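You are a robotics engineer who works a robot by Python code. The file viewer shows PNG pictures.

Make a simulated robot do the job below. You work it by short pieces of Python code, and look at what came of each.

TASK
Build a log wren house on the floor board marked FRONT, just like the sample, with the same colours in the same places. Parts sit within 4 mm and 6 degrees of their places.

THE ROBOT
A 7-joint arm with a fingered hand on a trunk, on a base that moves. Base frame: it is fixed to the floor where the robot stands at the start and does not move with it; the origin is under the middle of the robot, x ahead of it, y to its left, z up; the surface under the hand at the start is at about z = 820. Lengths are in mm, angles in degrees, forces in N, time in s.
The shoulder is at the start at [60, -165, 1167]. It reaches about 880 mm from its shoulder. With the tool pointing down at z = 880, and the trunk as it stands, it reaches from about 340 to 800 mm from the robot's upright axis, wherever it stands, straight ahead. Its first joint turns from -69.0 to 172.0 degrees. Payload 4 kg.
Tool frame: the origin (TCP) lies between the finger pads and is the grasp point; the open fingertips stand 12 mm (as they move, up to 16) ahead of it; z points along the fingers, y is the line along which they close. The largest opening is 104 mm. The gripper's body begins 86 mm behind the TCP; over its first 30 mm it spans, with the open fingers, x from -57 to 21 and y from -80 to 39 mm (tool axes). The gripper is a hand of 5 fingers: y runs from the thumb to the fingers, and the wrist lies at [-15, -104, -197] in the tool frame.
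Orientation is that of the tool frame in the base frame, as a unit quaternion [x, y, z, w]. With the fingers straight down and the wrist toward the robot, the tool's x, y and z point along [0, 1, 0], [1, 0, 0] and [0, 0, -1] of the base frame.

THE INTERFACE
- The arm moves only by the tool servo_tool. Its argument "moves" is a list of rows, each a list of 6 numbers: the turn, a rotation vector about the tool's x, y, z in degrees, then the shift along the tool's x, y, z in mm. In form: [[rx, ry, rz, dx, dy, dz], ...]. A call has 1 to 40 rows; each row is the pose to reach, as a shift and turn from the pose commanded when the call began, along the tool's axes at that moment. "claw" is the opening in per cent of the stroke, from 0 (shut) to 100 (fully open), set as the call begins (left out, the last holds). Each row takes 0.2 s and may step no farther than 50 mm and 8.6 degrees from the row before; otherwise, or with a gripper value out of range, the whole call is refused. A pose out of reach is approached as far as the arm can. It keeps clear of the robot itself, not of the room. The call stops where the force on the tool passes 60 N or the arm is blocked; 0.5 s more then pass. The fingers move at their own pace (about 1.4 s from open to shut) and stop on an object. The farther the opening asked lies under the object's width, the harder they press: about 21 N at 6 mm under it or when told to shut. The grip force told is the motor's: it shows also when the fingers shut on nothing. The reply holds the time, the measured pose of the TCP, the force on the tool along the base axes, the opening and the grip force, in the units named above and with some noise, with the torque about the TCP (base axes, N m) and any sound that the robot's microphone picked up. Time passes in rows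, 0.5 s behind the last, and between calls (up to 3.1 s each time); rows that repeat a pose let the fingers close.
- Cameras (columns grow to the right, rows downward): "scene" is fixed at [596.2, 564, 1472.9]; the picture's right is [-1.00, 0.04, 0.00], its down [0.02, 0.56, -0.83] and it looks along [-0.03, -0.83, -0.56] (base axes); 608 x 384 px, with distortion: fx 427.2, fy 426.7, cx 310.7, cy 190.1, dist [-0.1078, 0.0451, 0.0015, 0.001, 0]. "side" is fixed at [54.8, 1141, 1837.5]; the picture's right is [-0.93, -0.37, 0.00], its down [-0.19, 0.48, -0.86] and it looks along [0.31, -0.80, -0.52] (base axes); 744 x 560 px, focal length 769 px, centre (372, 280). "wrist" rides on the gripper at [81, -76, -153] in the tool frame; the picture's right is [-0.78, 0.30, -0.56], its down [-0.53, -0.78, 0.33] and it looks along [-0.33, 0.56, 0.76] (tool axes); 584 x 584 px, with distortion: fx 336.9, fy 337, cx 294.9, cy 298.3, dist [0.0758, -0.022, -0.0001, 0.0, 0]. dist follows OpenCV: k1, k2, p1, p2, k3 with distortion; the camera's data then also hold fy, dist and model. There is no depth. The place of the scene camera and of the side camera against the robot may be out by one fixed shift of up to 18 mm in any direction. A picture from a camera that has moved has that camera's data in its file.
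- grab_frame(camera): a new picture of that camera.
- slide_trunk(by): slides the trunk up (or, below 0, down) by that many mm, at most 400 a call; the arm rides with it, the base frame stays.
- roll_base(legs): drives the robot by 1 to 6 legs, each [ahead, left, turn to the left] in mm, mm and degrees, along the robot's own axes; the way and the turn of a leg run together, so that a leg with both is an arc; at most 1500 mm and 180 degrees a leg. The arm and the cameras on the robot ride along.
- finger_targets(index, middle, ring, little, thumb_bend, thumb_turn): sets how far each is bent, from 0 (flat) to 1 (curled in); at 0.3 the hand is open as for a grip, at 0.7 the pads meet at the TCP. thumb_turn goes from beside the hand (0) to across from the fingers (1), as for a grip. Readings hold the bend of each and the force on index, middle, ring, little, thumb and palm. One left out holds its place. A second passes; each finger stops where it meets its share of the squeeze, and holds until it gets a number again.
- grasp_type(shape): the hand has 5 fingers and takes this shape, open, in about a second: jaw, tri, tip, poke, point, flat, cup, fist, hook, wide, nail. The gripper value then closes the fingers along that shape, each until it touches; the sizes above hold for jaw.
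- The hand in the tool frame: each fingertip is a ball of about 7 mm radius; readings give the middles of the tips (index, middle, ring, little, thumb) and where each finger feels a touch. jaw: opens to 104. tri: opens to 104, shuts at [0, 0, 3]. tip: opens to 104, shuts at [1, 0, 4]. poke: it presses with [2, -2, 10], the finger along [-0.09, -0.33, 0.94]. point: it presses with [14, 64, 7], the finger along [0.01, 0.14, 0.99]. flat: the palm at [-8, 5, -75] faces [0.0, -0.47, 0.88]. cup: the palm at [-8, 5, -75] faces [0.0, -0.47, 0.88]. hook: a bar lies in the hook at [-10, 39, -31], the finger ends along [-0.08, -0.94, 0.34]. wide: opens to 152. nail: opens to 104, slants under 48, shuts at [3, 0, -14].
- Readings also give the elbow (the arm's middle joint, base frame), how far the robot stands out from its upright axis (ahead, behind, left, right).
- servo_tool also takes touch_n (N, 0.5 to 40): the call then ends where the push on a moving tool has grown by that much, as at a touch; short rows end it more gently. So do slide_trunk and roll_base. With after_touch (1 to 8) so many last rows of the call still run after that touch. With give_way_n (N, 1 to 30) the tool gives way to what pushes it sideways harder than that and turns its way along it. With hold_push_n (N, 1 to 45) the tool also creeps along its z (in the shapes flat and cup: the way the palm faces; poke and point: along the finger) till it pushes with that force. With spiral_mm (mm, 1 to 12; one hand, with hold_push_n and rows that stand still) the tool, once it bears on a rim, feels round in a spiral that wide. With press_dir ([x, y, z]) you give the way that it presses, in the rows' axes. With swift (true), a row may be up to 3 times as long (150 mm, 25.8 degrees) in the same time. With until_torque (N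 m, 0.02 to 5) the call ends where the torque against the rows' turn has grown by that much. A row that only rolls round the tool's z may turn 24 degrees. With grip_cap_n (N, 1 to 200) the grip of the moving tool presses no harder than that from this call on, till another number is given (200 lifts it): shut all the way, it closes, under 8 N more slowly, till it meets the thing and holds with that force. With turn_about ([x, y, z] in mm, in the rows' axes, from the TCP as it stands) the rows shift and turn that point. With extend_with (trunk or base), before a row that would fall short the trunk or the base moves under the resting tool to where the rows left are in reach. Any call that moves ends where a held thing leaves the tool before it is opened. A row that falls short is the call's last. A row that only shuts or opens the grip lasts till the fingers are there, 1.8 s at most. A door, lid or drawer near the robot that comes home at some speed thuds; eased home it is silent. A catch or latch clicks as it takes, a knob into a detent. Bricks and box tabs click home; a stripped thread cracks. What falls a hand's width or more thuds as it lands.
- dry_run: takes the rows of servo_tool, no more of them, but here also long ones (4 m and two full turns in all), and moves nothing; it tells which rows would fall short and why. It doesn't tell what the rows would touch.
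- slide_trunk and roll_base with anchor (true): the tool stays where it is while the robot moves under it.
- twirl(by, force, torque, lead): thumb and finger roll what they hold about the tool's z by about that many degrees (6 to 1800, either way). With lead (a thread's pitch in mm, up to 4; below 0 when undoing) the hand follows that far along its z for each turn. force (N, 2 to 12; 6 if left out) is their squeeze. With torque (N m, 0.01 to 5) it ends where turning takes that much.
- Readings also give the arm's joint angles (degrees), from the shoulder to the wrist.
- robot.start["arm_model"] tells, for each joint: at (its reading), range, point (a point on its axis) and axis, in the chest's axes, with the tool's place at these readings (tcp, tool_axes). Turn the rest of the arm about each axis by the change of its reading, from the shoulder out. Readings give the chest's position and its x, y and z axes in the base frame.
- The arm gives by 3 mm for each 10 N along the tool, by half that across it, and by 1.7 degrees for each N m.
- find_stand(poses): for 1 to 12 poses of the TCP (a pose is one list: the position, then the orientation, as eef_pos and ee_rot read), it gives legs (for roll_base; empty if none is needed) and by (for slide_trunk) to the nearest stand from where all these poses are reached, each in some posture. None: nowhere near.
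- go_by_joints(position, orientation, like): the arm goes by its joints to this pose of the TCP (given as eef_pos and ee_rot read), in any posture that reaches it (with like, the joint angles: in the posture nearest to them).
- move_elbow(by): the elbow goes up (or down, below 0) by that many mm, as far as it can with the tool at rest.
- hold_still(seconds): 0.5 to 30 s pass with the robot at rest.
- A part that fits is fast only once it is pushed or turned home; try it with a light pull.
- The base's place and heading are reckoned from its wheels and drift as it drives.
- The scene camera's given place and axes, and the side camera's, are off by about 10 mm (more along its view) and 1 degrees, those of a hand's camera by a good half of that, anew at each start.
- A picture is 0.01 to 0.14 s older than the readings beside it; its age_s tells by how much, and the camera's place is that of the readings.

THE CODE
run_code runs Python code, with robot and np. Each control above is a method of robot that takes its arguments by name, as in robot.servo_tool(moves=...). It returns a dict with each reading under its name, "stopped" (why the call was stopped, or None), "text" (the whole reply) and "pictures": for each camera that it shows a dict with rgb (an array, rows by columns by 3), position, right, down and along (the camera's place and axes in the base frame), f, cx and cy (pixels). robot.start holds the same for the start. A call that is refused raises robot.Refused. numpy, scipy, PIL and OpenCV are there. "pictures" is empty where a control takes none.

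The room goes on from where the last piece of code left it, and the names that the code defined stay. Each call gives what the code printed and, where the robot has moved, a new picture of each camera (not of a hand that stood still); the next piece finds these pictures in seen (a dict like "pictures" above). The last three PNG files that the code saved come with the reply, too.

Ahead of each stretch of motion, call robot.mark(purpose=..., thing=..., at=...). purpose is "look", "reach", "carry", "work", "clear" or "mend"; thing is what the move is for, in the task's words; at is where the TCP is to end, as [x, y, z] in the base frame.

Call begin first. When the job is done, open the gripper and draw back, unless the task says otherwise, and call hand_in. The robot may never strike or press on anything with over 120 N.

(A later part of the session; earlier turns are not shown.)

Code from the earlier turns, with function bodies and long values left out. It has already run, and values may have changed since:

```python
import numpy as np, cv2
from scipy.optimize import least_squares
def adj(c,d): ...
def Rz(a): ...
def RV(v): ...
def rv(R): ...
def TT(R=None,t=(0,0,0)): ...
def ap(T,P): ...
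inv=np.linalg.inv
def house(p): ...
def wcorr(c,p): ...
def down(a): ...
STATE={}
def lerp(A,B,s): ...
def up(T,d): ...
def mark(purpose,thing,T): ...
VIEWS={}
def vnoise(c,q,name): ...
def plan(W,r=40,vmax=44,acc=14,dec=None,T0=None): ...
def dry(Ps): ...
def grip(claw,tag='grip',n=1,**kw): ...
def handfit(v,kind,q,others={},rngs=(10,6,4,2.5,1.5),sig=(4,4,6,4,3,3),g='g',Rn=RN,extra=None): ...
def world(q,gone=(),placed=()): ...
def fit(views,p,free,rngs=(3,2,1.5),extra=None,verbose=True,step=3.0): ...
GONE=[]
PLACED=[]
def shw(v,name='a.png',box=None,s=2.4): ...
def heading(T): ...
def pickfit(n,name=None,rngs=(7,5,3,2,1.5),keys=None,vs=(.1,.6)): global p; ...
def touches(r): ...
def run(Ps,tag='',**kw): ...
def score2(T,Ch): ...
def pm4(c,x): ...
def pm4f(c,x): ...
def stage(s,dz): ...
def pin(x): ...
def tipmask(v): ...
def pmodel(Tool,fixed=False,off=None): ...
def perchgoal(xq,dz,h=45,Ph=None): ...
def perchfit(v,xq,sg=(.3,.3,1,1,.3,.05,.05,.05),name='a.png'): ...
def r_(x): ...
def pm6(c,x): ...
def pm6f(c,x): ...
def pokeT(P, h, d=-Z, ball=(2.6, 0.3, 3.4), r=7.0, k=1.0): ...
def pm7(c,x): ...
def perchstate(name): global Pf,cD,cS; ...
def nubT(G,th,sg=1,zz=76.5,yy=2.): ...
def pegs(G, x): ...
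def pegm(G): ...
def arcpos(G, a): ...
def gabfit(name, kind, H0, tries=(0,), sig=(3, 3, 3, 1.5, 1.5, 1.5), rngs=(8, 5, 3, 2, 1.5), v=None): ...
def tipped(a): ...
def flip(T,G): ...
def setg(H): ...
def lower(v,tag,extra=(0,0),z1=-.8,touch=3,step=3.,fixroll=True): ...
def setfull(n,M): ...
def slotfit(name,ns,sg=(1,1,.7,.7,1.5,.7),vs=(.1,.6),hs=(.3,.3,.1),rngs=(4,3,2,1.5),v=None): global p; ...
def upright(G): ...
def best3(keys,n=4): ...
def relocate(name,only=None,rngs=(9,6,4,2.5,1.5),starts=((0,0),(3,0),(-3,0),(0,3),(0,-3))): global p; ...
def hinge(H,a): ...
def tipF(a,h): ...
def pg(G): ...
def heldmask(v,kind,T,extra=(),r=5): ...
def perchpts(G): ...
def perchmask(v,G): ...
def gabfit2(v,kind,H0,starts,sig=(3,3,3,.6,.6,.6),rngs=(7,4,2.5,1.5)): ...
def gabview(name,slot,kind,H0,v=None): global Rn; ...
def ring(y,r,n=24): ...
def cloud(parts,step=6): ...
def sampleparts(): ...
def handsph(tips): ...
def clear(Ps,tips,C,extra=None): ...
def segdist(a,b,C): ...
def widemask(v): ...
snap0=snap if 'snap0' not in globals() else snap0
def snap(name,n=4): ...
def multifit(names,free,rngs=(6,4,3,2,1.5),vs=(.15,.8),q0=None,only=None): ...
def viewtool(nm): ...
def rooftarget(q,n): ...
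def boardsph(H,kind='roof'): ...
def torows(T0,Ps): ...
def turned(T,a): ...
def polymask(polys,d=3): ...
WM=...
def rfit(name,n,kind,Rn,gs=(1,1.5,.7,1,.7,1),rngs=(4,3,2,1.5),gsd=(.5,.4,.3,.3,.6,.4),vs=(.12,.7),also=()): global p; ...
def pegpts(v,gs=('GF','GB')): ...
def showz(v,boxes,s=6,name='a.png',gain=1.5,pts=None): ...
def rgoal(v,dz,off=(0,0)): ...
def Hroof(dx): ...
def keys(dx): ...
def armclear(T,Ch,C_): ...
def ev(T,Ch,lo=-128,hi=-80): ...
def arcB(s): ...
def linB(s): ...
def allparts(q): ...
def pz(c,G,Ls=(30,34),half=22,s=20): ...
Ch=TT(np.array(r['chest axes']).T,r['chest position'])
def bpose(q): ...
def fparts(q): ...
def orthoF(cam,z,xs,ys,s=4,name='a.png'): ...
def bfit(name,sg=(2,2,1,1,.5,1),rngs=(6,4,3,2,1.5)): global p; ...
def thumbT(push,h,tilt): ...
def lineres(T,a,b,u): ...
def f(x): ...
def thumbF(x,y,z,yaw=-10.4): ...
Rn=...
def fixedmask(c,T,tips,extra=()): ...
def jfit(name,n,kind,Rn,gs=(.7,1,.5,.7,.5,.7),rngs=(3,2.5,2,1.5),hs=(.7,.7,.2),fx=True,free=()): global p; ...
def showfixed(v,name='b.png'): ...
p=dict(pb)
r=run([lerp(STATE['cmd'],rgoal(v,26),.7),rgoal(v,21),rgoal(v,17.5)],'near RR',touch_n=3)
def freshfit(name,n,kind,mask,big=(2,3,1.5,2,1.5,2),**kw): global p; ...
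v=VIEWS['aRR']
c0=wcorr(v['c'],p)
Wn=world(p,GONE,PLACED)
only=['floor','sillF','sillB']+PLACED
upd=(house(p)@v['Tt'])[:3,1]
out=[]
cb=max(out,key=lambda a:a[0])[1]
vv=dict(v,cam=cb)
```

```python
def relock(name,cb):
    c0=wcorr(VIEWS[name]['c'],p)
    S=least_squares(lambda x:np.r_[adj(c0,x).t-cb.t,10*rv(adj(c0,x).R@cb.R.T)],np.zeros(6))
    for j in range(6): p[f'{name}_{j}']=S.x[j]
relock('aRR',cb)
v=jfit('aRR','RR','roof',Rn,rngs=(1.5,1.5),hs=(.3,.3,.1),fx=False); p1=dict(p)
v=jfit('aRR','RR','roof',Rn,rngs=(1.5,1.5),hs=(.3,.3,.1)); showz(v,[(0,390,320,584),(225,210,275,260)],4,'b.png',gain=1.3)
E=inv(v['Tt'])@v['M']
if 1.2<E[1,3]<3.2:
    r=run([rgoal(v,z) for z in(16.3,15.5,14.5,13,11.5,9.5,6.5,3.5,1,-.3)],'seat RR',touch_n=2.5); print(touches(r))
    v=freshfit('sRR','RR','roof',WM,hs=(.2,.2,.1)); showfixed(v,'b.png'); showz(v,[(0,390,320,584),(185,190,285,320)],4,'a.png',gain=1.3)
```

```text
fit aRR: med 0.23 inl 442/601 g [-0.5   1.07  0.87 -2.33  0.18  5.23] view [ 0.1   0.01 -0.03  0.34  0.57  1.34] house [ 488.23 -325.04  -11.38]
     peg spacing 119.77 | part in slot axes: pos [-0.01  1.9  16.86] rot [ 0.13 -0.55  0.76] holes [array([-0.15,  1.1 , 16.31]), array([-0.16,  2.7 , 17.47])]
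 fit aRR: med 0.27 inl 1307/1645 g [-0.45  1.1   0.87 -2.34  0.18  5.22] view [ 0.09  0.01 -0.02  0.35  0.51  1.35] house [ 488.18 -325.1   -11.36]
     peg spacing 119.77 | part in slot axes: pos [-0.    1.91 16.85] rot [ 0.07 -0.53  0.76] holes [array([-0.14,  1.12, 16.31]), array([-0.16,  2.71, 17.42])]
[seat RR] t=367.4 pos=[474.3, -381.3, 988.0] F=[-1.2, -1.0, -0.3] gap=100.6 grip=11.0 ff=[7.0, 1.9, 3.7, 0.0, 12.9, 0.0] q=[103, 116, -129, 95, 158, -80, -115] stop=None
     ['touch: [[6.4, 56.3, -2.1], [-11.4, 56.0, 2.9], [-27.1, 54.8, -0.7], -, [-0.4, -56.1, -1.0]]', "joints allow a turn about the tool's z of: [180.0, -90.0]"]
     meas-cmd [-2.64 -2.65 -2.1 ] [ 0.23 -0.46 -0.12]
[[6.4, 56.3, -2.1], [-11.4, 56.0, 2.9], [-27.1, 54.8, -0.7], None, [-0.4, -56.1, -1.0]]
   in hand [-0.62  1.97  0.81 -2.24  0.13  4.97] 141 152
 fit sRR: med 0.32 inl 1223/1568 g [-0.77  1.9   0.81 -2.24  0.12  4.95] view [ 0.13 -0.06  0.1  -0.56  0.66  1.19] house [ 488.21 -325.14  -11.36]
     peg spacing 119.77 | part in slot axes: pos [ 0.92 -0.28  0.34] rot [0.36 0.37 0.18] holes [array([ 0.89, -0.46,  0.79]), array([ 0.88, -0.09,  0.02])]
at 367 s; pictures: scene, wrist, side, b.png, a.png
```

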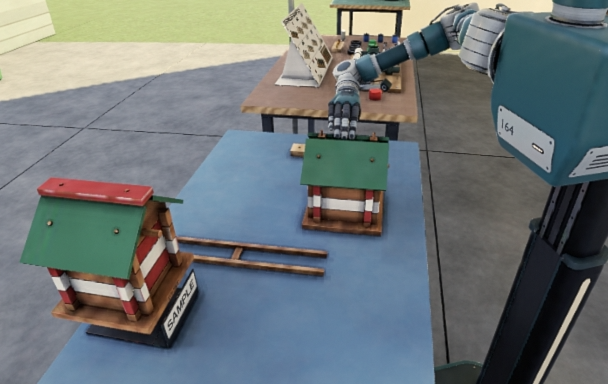

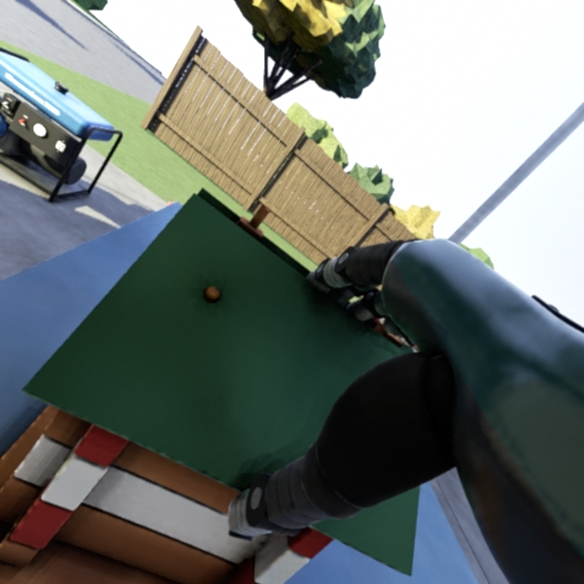

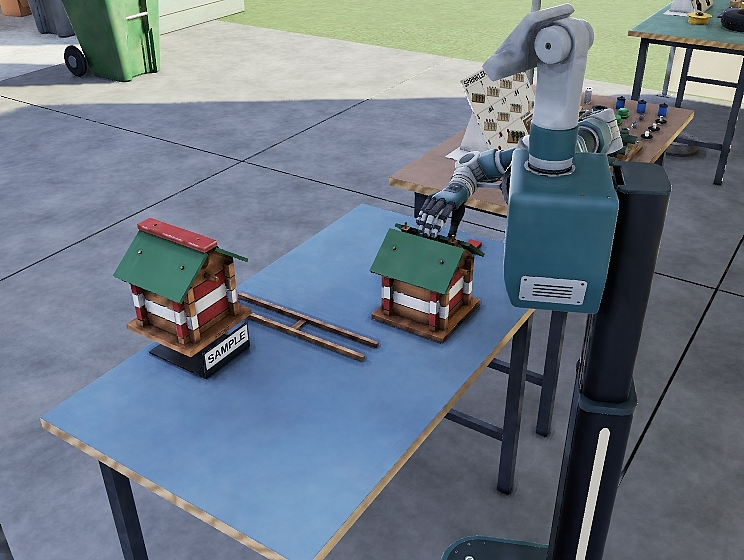

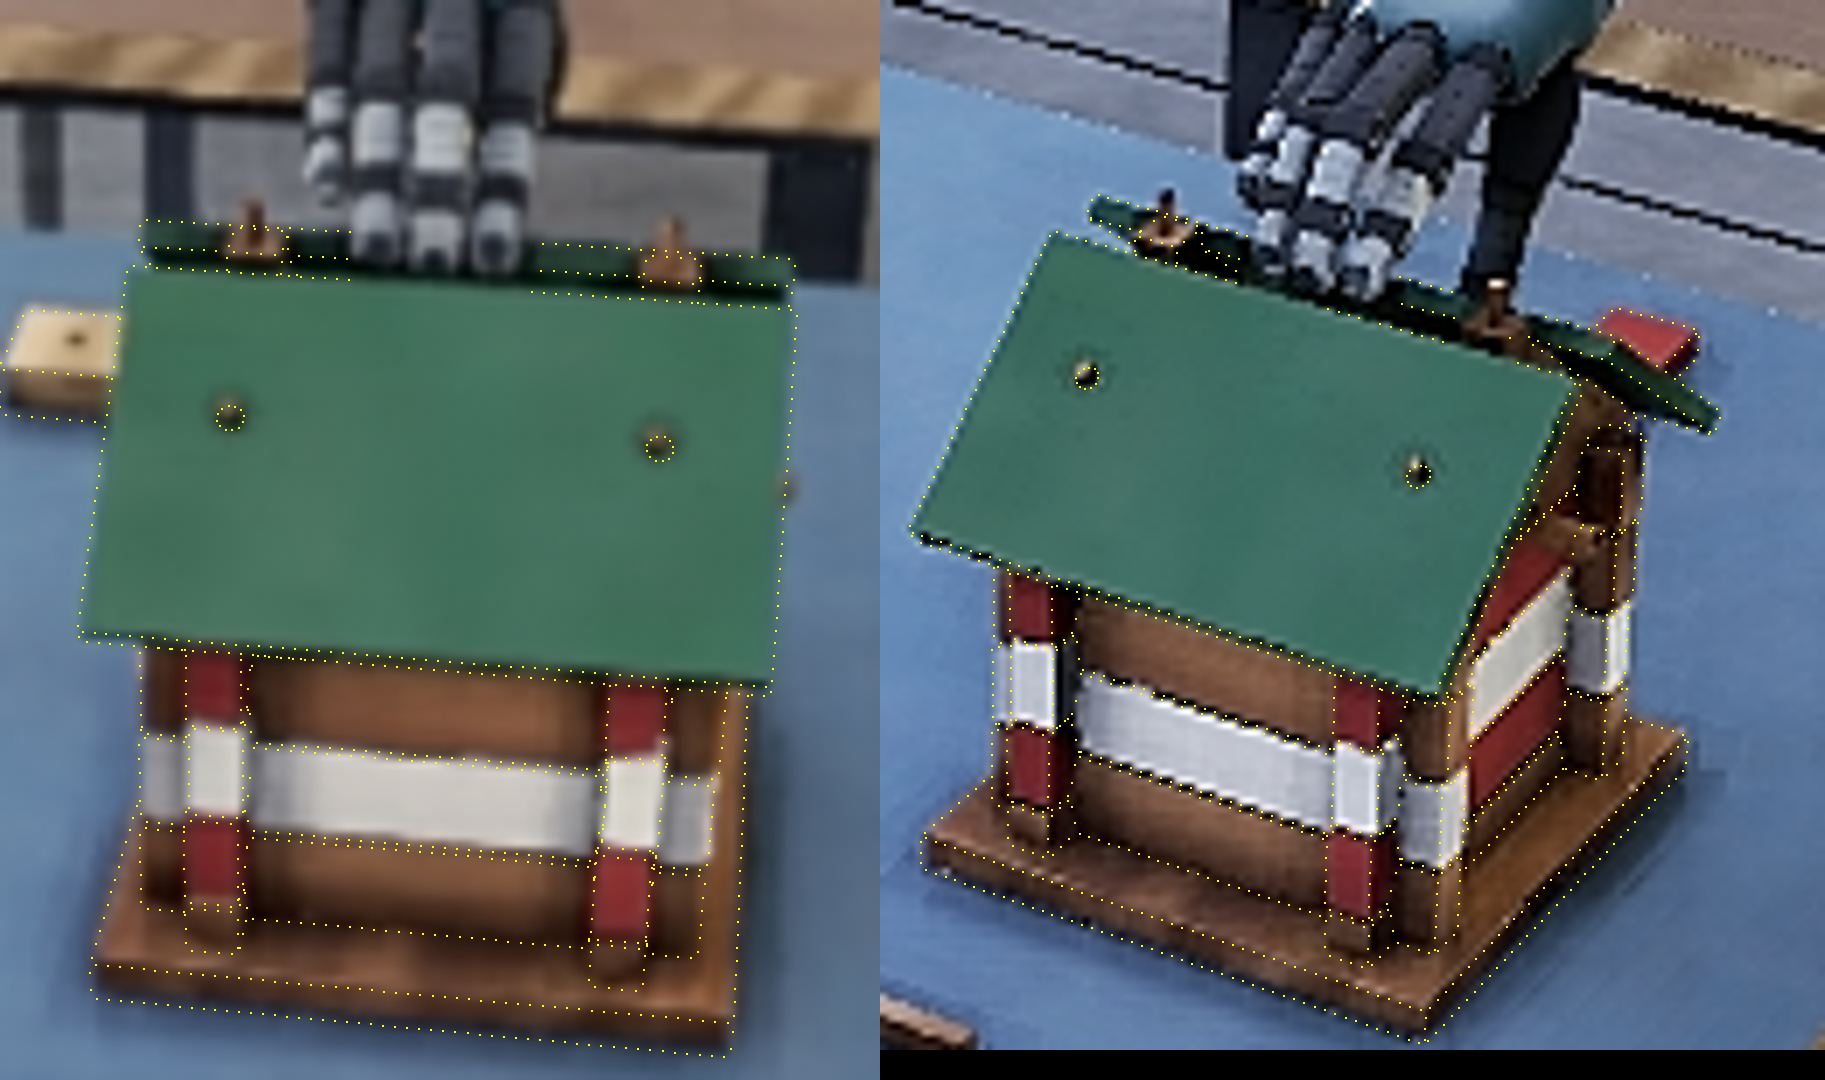

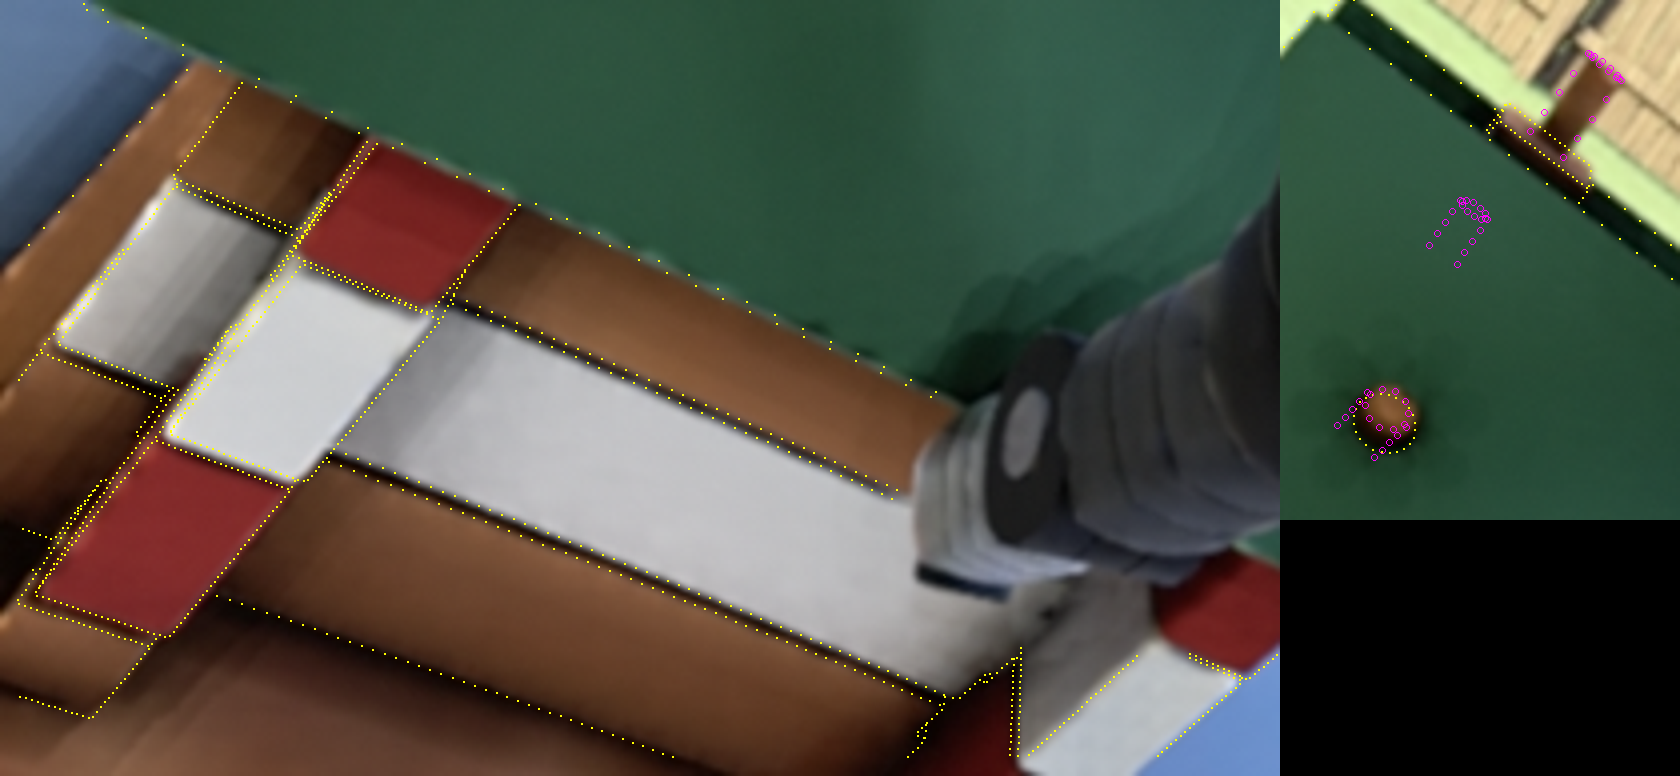

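```python
nrm=(house(p)@v['Tt'])[:3,2]
mark('clear','second roof board',up(STATE['cmd'],nrm*55))
r=grip(123/152*100,'open',2); print(r['fingertips'],r['finger_gap'],touches(r))
setfull('RR',v['M']); PLACED.append('RR'); vs_=v
v=snap('oRR')
for j in range(6): p[f'oRR_{j}']=0.
relock('oRR',vs_['cam']); v=slotfit('oRR',['RR'],sg=(.8,.8,.7,.7,.6,.6),v=v,rngs=(3,2,1.5),vs=(.15,1.2)); shw(v,'a.png',(0,150,450,584),2.5)
Wd=world(p,GONE,PLACED); Hs=house(p); C=cloud({**{n:Wd[n] for n in PLACED+['floor','blk']}}); Ch_=cloud({n:Wd[n] for n in PLACED}); Cs_=Ch_[::7]
Tc=Wd['cap'][1]; print(Tc.round(2))
Tg=TT(down(p['capa']+90),(p['capx'],p['capy'],p['zt']+17))@TT(None,(5,0,0)); T0=STATE['cmd']
A=up(T0,nrm*60); M1=TT(lerp(T0,Tg,.6)[:3,:3],ap(Hs,(35,-225,185))); M2=up(Tg,110); Th=up(Tg,34)
Ps=plan([A,M1,M2,Th],r=[35,60,50],acc=12,dec=9); print(len(Ps),dry(Ps)); print(clear(Ps,STATE['r']['fingertips'],C)); print([round(score2(T,Ch)[0]) for T in Ps])
```

```text
[open] t=368.9 pos=[475.3, -380.7, 987.8] F=[-0.4, -0.1, 0.0] gap=123.3 grip=0.0 ff=[0.0, 0.0, 0.0, 0.0, 0.0, 0.0] q=[103, 117, -129, 95, 158, -80, -115] stop=None
     ['mean force: [0.17, -0.07, 0.11]', "joints allow a turn about the tool's z of: [180.0, -90.0]"]
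     meas-cmd [-1.64 -2.05 -2.3 ] [ 0.22 -0.57 -0.16]
[[6.3, 68.7, -3.0], [-10.5, 69.5, -0.6], [-28.2, 69.9, -6.7], [-43.7, 64.8, -23.9], [0.0, -68.2, -4.0]] 123.3 [None, None, None, None, None]
 fit oRR med 0.34 inl 340 / 535 house [ 488.1  -325.19  -11.38]
    RR [ 1.29 -1.68 -0.34 -0.06  0.12  0.35] sd [0.21 0.44 0.41 0.55 0.22 0.24]
[[  -0.18    0.98    0.    480.15]
 [  -0.98   -0.18    0.   -595.81]
 [   0.      0.      1.    821.41]
 [   0.      0.      0.      1.  ]]
19 every row is in reach
fingertips at the last pose, as now bent (base frame): [[547.0, -599.0, 873.0], [545.0, -616.0, 871.0], [542.0, -633.0, 876.0], [534.0, -647.0, 894.0], [411.0, -580.0, 874.0]]
[  4  20  45  56  65  66  75  86  96 101 104 107 113 124 103  72  51  40  36]
[16, 19, 20, 20, 19, 23, 26, 25, 24, 23, 22, 22, 22, 23, 25, 28, 29, 28, 26]
at 369 s; pictures: scene, wrist, side, a.png
```

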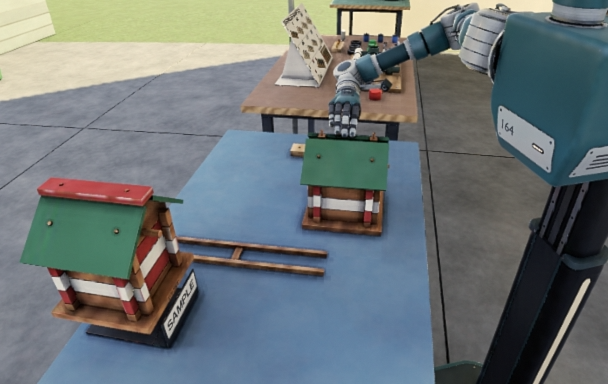

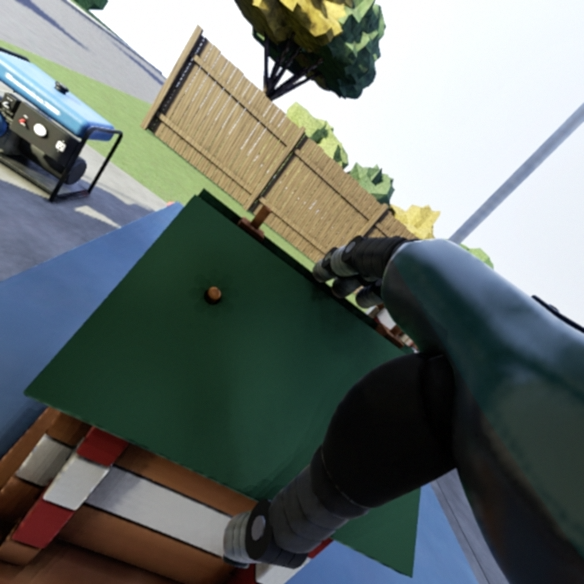

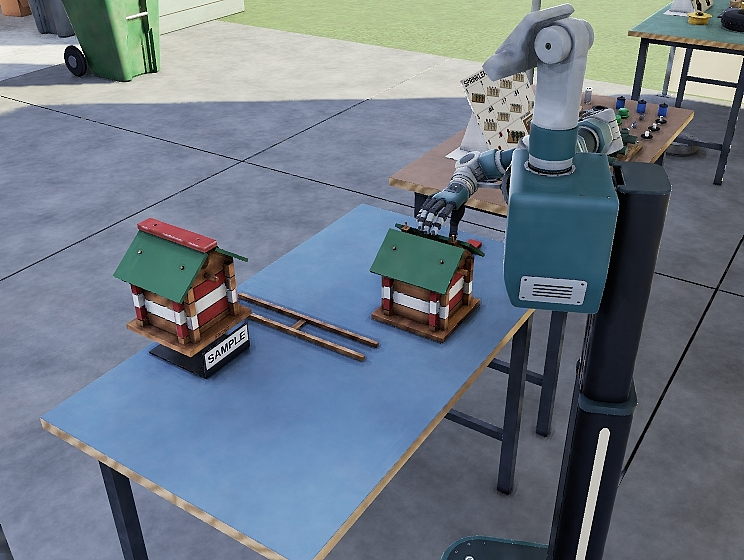

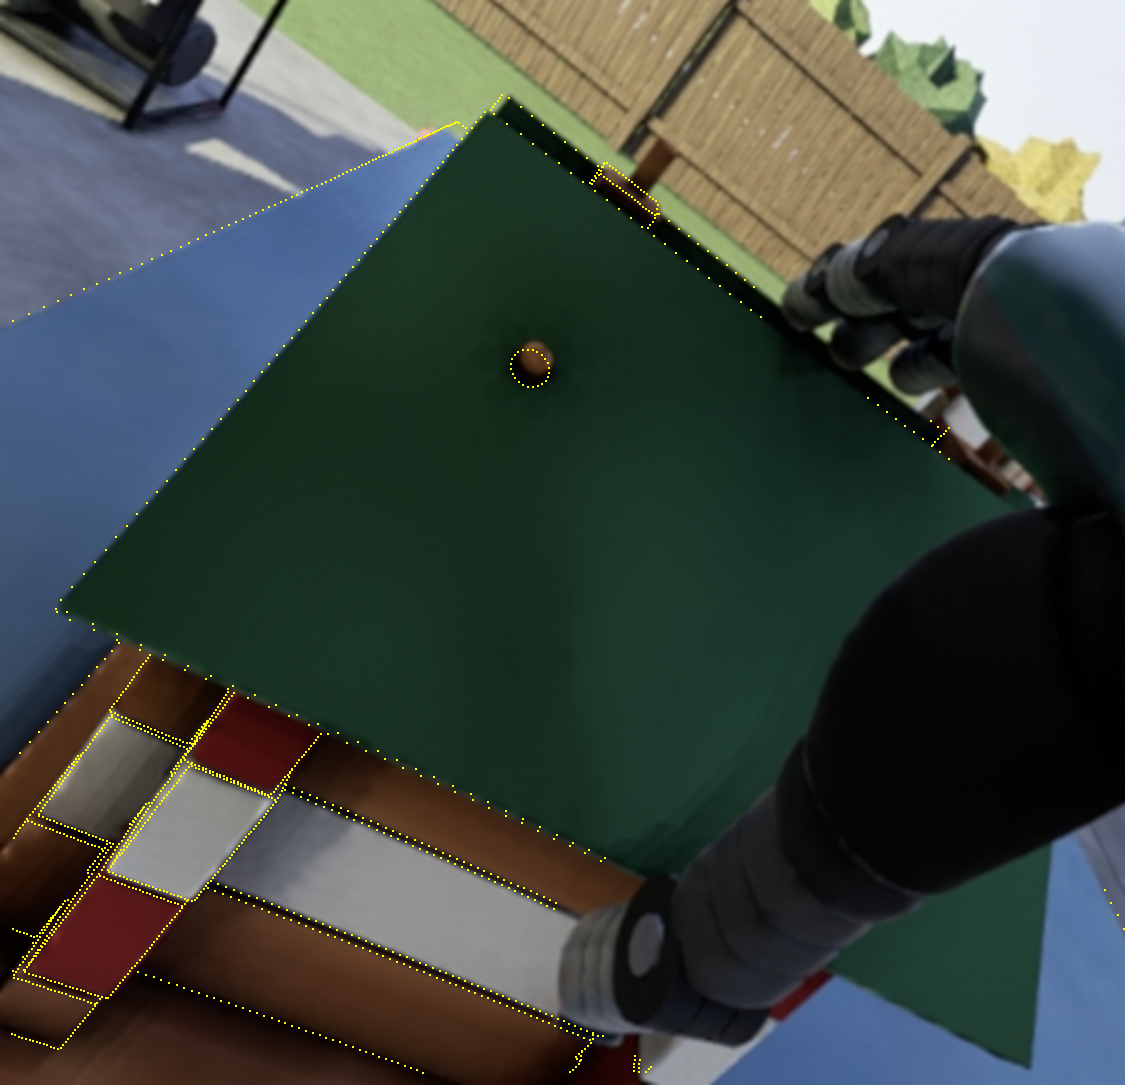

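```python
Ps=plan([A,M1,M2,up(Tg,40)],r=[35,60,50],acc=10,dec=9); n1=4
r=run(Ps,'hover cap'); print(r['elbow'])
mark('reach','ridge cap',Tg)
v=pickfit('cap',rngs=(6,4,3,2,1.5)); shw(v,'a.png',None,2)
```

```text
[hover cap] t=373.9 pos=[479.8, -592.1, 876.6] F=[-0.1, 0.5, 0.2] gap=123.2 grip=0.0 ff=[0.0, 0.1, 0.0, 0.0, 0.0, 0.0] q=[64, 117, -117, 100, 116, -1, -21] stop=None
     ["joints allow a turn about the tool's z of: [0.0, 0.0]"]
     meas-cmd [-1.25 -1.21 -1.81] [ 0.13 -0.34 -0.12]
[182.2, -527.3, 1323.0]
 fit hcap: med 0.14; cap moved by [ 0.24  0.85 -0.1 ] inliers 167 / 175 house [ 488.06 -324.85  -11.34] view [-0.12 -0.08 -0.02  0.71 -0.9   0.18]
at 374 s; pictures: scene, wrist, side, a.png
```

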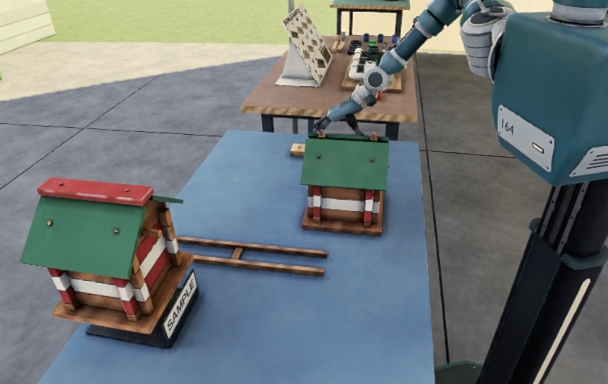

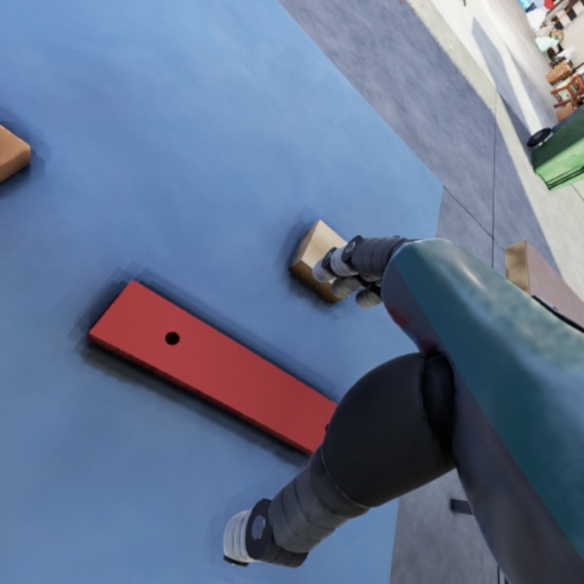

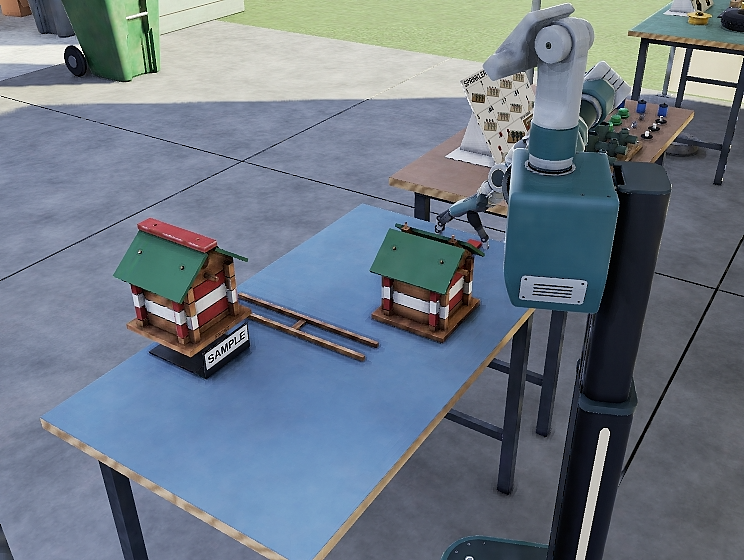

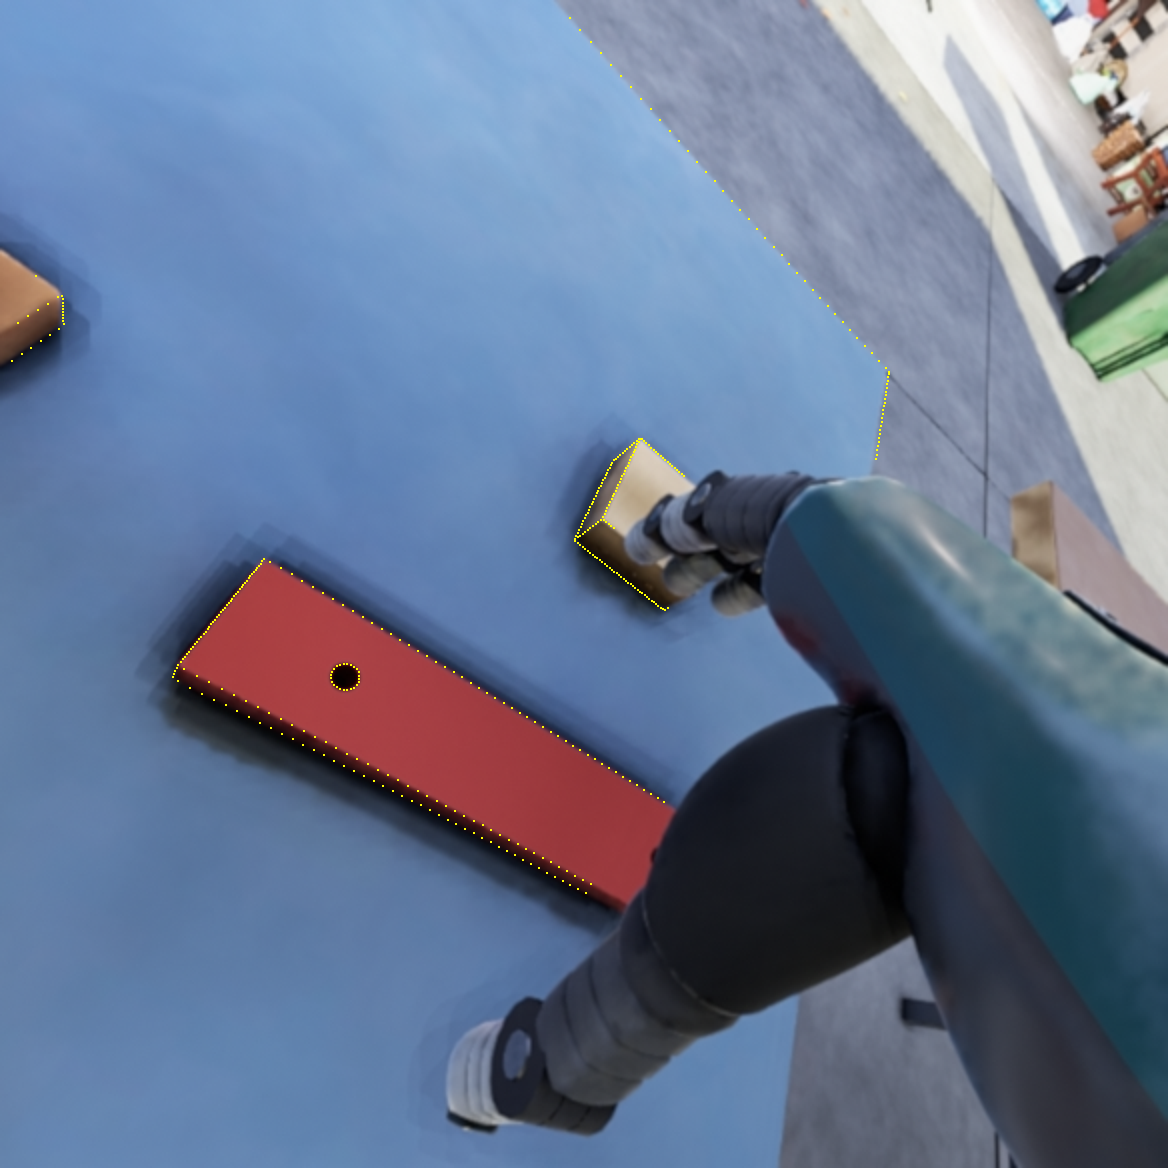

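```python
Wd=world(p,GONE,PLACED); Hs=house(p); r=STATE['r']; Ch=TT(np.array(r['chest axes']).T,r['chest position'])
Tg=TT(down(p['capa']+90),(p['capx'],p['capy'],p['zt']+17))@TT(None,(4,0,0)); G=STATE['cmd']@inv(v['tool'])@Tg
H=inv(Tg)@Wd['cap'][1]; Tt,sp=rooftarget(p,'CAP'); Tw=Hs@Tt
Tf=min([Tw@inv(H),Tw@TT(Rz(180))@inv(H)],key=lambda T:abs(heading(T)-78)); print(sp,heading(Tf),Tf[:3,3])
dn=[up(G,z) for z in(34,26,17,9,4,0)]
A=up(G,90); M1=TT(down(20),ap(Hs,(40,-215,215))); M2=TT(down(66),ap(Hs,(5,-60,285))); Ap=up(Tf,70); Th=up(Tf,32)
Pc=plan([A,M1,M2,Ap,Th],r=[40,60,50,30],vmax=38,acc=9,dec=8,T0=G); print(len(Pc)); print(dry(dn+Pc+[up(Tf,15),Tf]))
tipsC=[[6,25,8],[-11,25,9],[-27,25,5],[-42,25,-10],[0,-25,8]]
print(clear(Pc,tipsC,C,boardsph(H,'cap'))); print([round(score2(T,Ch)[0]) for T in Pc])
for T in [G,Pc[4],Pc[10],Pc[-1]]:
    o=armclear(T,Ch,Ch_); print([(a[0],a[1][2],a[2]) for a in o[::max(1,len(o)//3)]])
```

```text
118.96218740958435 78.58789066381273 [ 483.06 -324.95 1044.75]
21
every row is in reach
fingertips at the last pose, as now bent (base frame): [[489.0, -260.0, 1046.0], [505.0, -262.0, 1044.0], [522.0, -265.0, 1049.0], [536.0, -273.0, 1067.0], [467.0, -395.0, 1047.0]]
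[55 61 72 81 57 45 47 59 73 85 75 70 67 62 60 59 56 48 31 19 14]
[20, 27, 30, 29, 25, 21, 18, 16, 15, 15, 16, 17, 18, 20, 22, 22, 20, 18, 17, 16, 16]
[([1, 106, -81, 96, -79, -25, -166], 1346, 6), ([91, 120, -133, 96, 84, -12, -1], 1253, 14), ([117, 135, -133, 96, 75, -34, -12], 1153, 12)]
[([0, 123, -80, 106, -98, -26, -148], 1442, 24), ([60, 125, -104, 106, 120, -13, -28], 1357, 22), ([102, 134, -113, 106, 86, -42, -13], 1219, 13), ([135, 145, -112, 106, 69, -70, -21], 1076, 2)]
[([159, 139, -104, 112, 82, -113, -41], 1043, 2), ([61, 132, -83, 112, 138, -47, -63], 1376, 15), ([112, 132, -96, 112, 105, -78, -43], 1189, 15)]
[([21, 132, -53, 128, 163, -45, -101], 1478, 1), ([61, 119, -71, 128, 132, -60, -72], 1350, 16), ([116, 119, -106, 128, 115, -83, -56], 1202, 16), ([158, 131, -126, 128, 104, -109, -47], 1073, 6)]
at 374 s; pictures: scene, wrist, side
```

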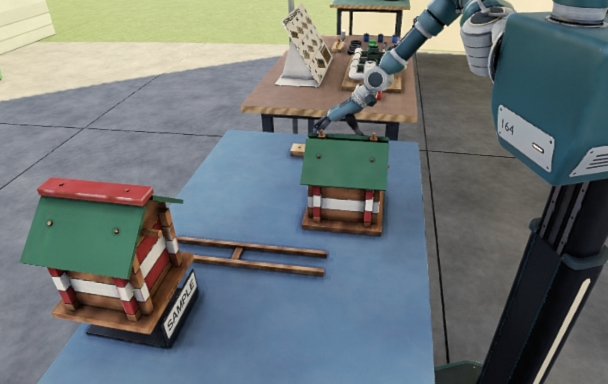

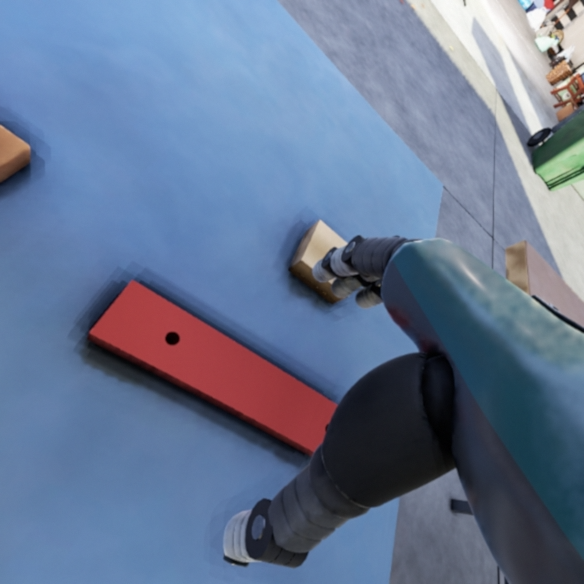

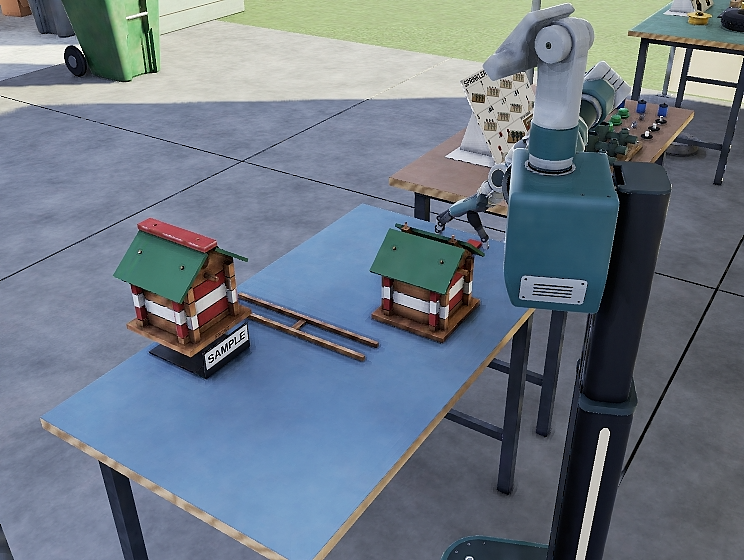

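```python
r=run([up(G,z) for z in(35,28,20,12,6,2.5)],'down cap',claw=54/152*100); print(r['fingertips'],r['finger_gap'],touches(r))
v=snap0('dcap'); snapW=snap; snap=snap0
v=pickfit('cap','dcap',rngs=(5,4,3,2,1.5)); print((inv(v['tool'])@v['parts']['cap'][1])[:3,3], ap(v['tool'],r['fingertips'])[:,2]-p['zt']); shw(v,'a.png',None,2)
```

```text
[down cap] t=375.5 pos=[480.0, -594.1, 841.6] F=[-0.1, 0.5, 0.2] gap=55.4 grip=0.0 ff=[0.1, 0.0, 0.1, 0.0, 0.0, 0.0] q=[69, 112, -126, 97, 115, 2, -21] stop=None
     ["joints allow a turn about the tool's z of: [0.0, 0.0]"]
     meas-cmd [-2.28 -4.09 -1.78] [ 0.08 -0.17  0.32]
[[5.5, 33.2, 4.1], [-11.1, 32.7, 3.5], [-27.3, 34.9, 0.4], [-42.1, 36.7, -11.9], [0.4, -36.7, 3.1]] 55.4 [None, None, None, None, None]
 fit dcap: med 0.14; cap moved by [ 0.18 -0.05 -0.1 ] inliers 148 / 161 house [ 488.15 -324.82  -11.32] view [-0.02 -0.03  0.07  0.09  0.35  0.44]
[-2.9  -0.22 19.55] [15.36 15.99 19.11 31.43 16.53]
at 376 s; pictures: scene, wrist, side, a.png
```

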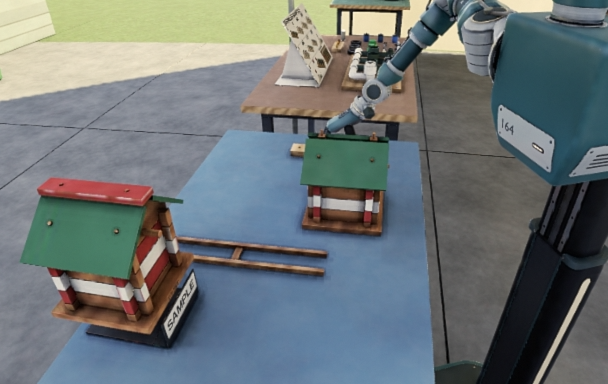

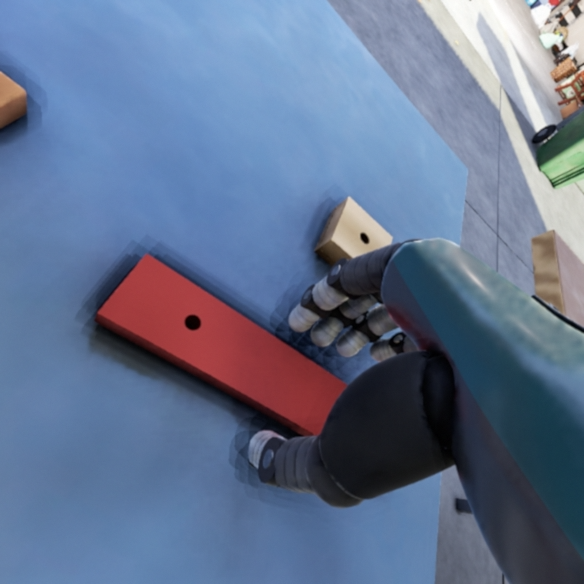

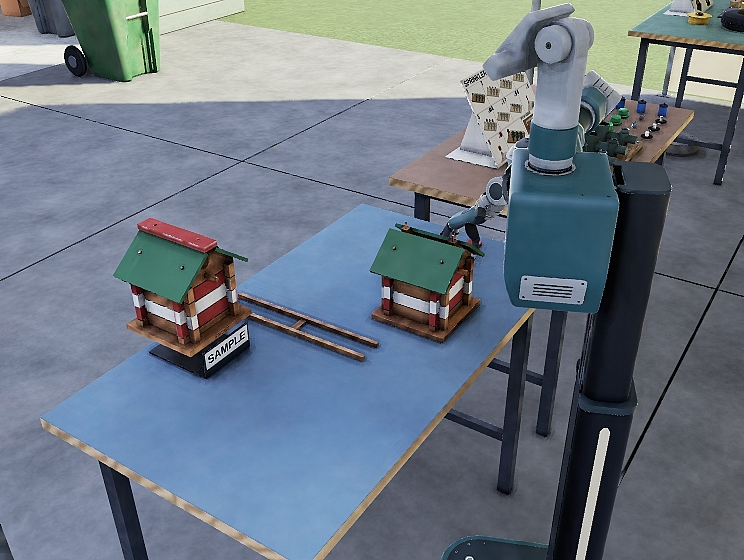

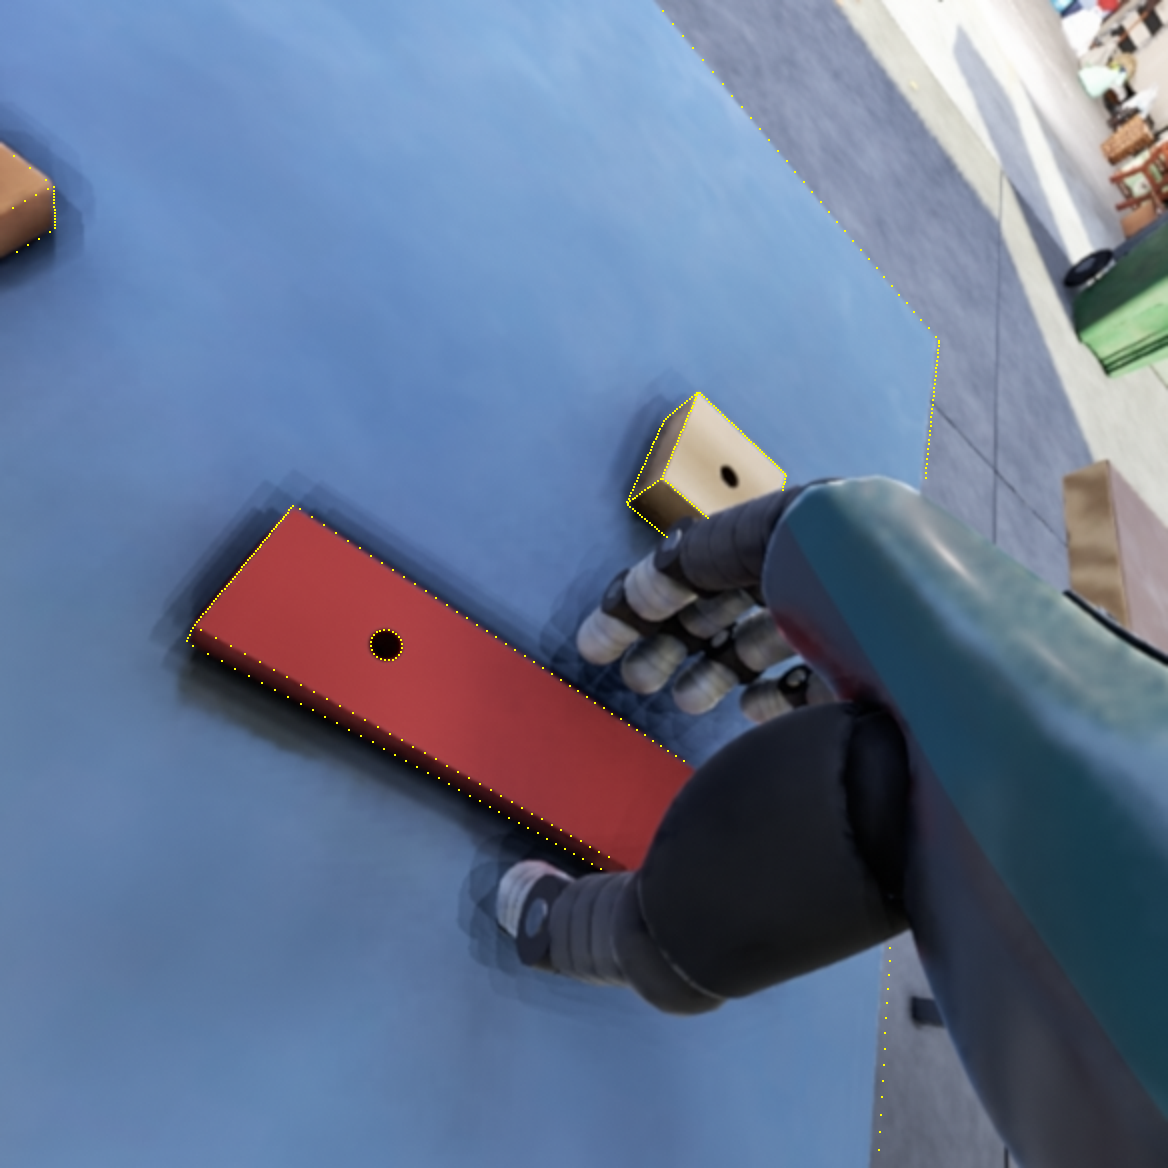

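```python
Tg=TT(down(p['capa']+90),(p['capx'],p['capy'],p['zt']+11.4))@TT(None,(4,0,0)); G=STATE['cmd']@inv(v['tool'])@Tg
r=run([up(G,4),up(G,1.5),G],'low cap',touch_n=2.5,claw=44/152*100); print(r['fingertips'],r['finger_gap'],touches(r))
v=pickfit('cap','lcap',rngs=(4,3,2,1.5)); h_=ap(v['tool'],r['fingertips'])[:,2]-p['zt']; print((inv(v['tool'])@v['parts']['cap'][1])[:3,3],h_)
if h_[[0,1,4]].max()<9.6:
    r=grip(0,'close cap',4,grip_cap_n=10); print(r['fingertips'],r['finger_gap'],touches(r))
    v=pickfit('cap','gcap',rngs=(5,4,3,2,1.5)); H=inv(v['tool'])@v['parts']['cap'][1]; print(H.round(3)); shw(v,'a.png',None,2)
```

```text
[low cap] t=376.5 pos=[480.2, -592.5, 832.6] F=[-0.8, 0.0, 0.1] gap=42.3 grip=0.0 ff=[0.0, 0.0, 0.0, 0.0, 0.0, 0.0] q=[70, 111, -128, 96, 115, 4, -20] stop=None
     ["joints allow a turn about the tool's z of: [0.0, 0.0]"]
     meas-cmd [-2.   -3.56 -2.63] [ 0.1   0.06 -0.03]
[[6.1, 27.9, 3.9], [-10.9, 27.0, 3.7], [-26.1, 30.0, -0.1], [-42.6, 32.4, -11.8], [0.0, -29.2, 2.6]] 42.3 [None, None, None, None, None]
 fit lcap: med 0.13; cap moved by [2.8  0.3  0.06] inliers 66 / 78 house [ 488.17 -324.82  -11.32] view [-0.06 -0.1   0.    0.44 -0.27  0.76]
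[-3.79  4.45 12.01] [ 8.07  8.28 12.08 23.79  9.46]
[close cap] t=378.0 pos=[480.2, -592.3, 832.6] F=[-0.2, -0.1, 0.4] gap=30.5 grip=9.5 ff=[5.1, 2.8, 1.6, 0.0, 9.4, 0.0] q=[70, 111, -128, 96, 115, 4, -20] stop=None
     ['mean force: [0.19, -0.04, -0.09]', 'touch: [[6.3, 16.9, 4.4], [-10.2, 16.2, 4.6], [-27.8, 14.8, 1.0], -, [0.6, -19.6, 3.0]]', "joints allow a turn about the tool's z of: [0.0, 0.0]"]
     meas-cmd [-2.   -3.36 -2.63] [ 0.1   0.06 -0.03]
[[5.4, 21.9, 4.1], [-11.2, 21.8, 3.7], [-27.4, 20.3, 0.5], [-42.5, 19.0, -11.7], [1.5, -23.9, 2.9]] 30.5 [[6.3, 16.9, 4.4], [-10.2, 16.2, 4.6], [-27.8, 14.8, 1.0], None, [0.6, -19.6, 3.0]]
 fit gcap: med 0.16; cap moved by [-4.8   1.03 -3.73] inliers 137 / 148 house [ 488.19 -324.85  -11.31] view [-0.07 -0.09  0.01  0.55 -0.29  0.67]
[[-1.   -0.06 -0.   -3.79]
 [-0.06  1.   -0.   -0.51]
 [ 0.   -0.   -1.   11.91]
 [ 0.    0.    0.    1.  ]]
at 378 s; pictures: scene, wrist, side, a.png
```

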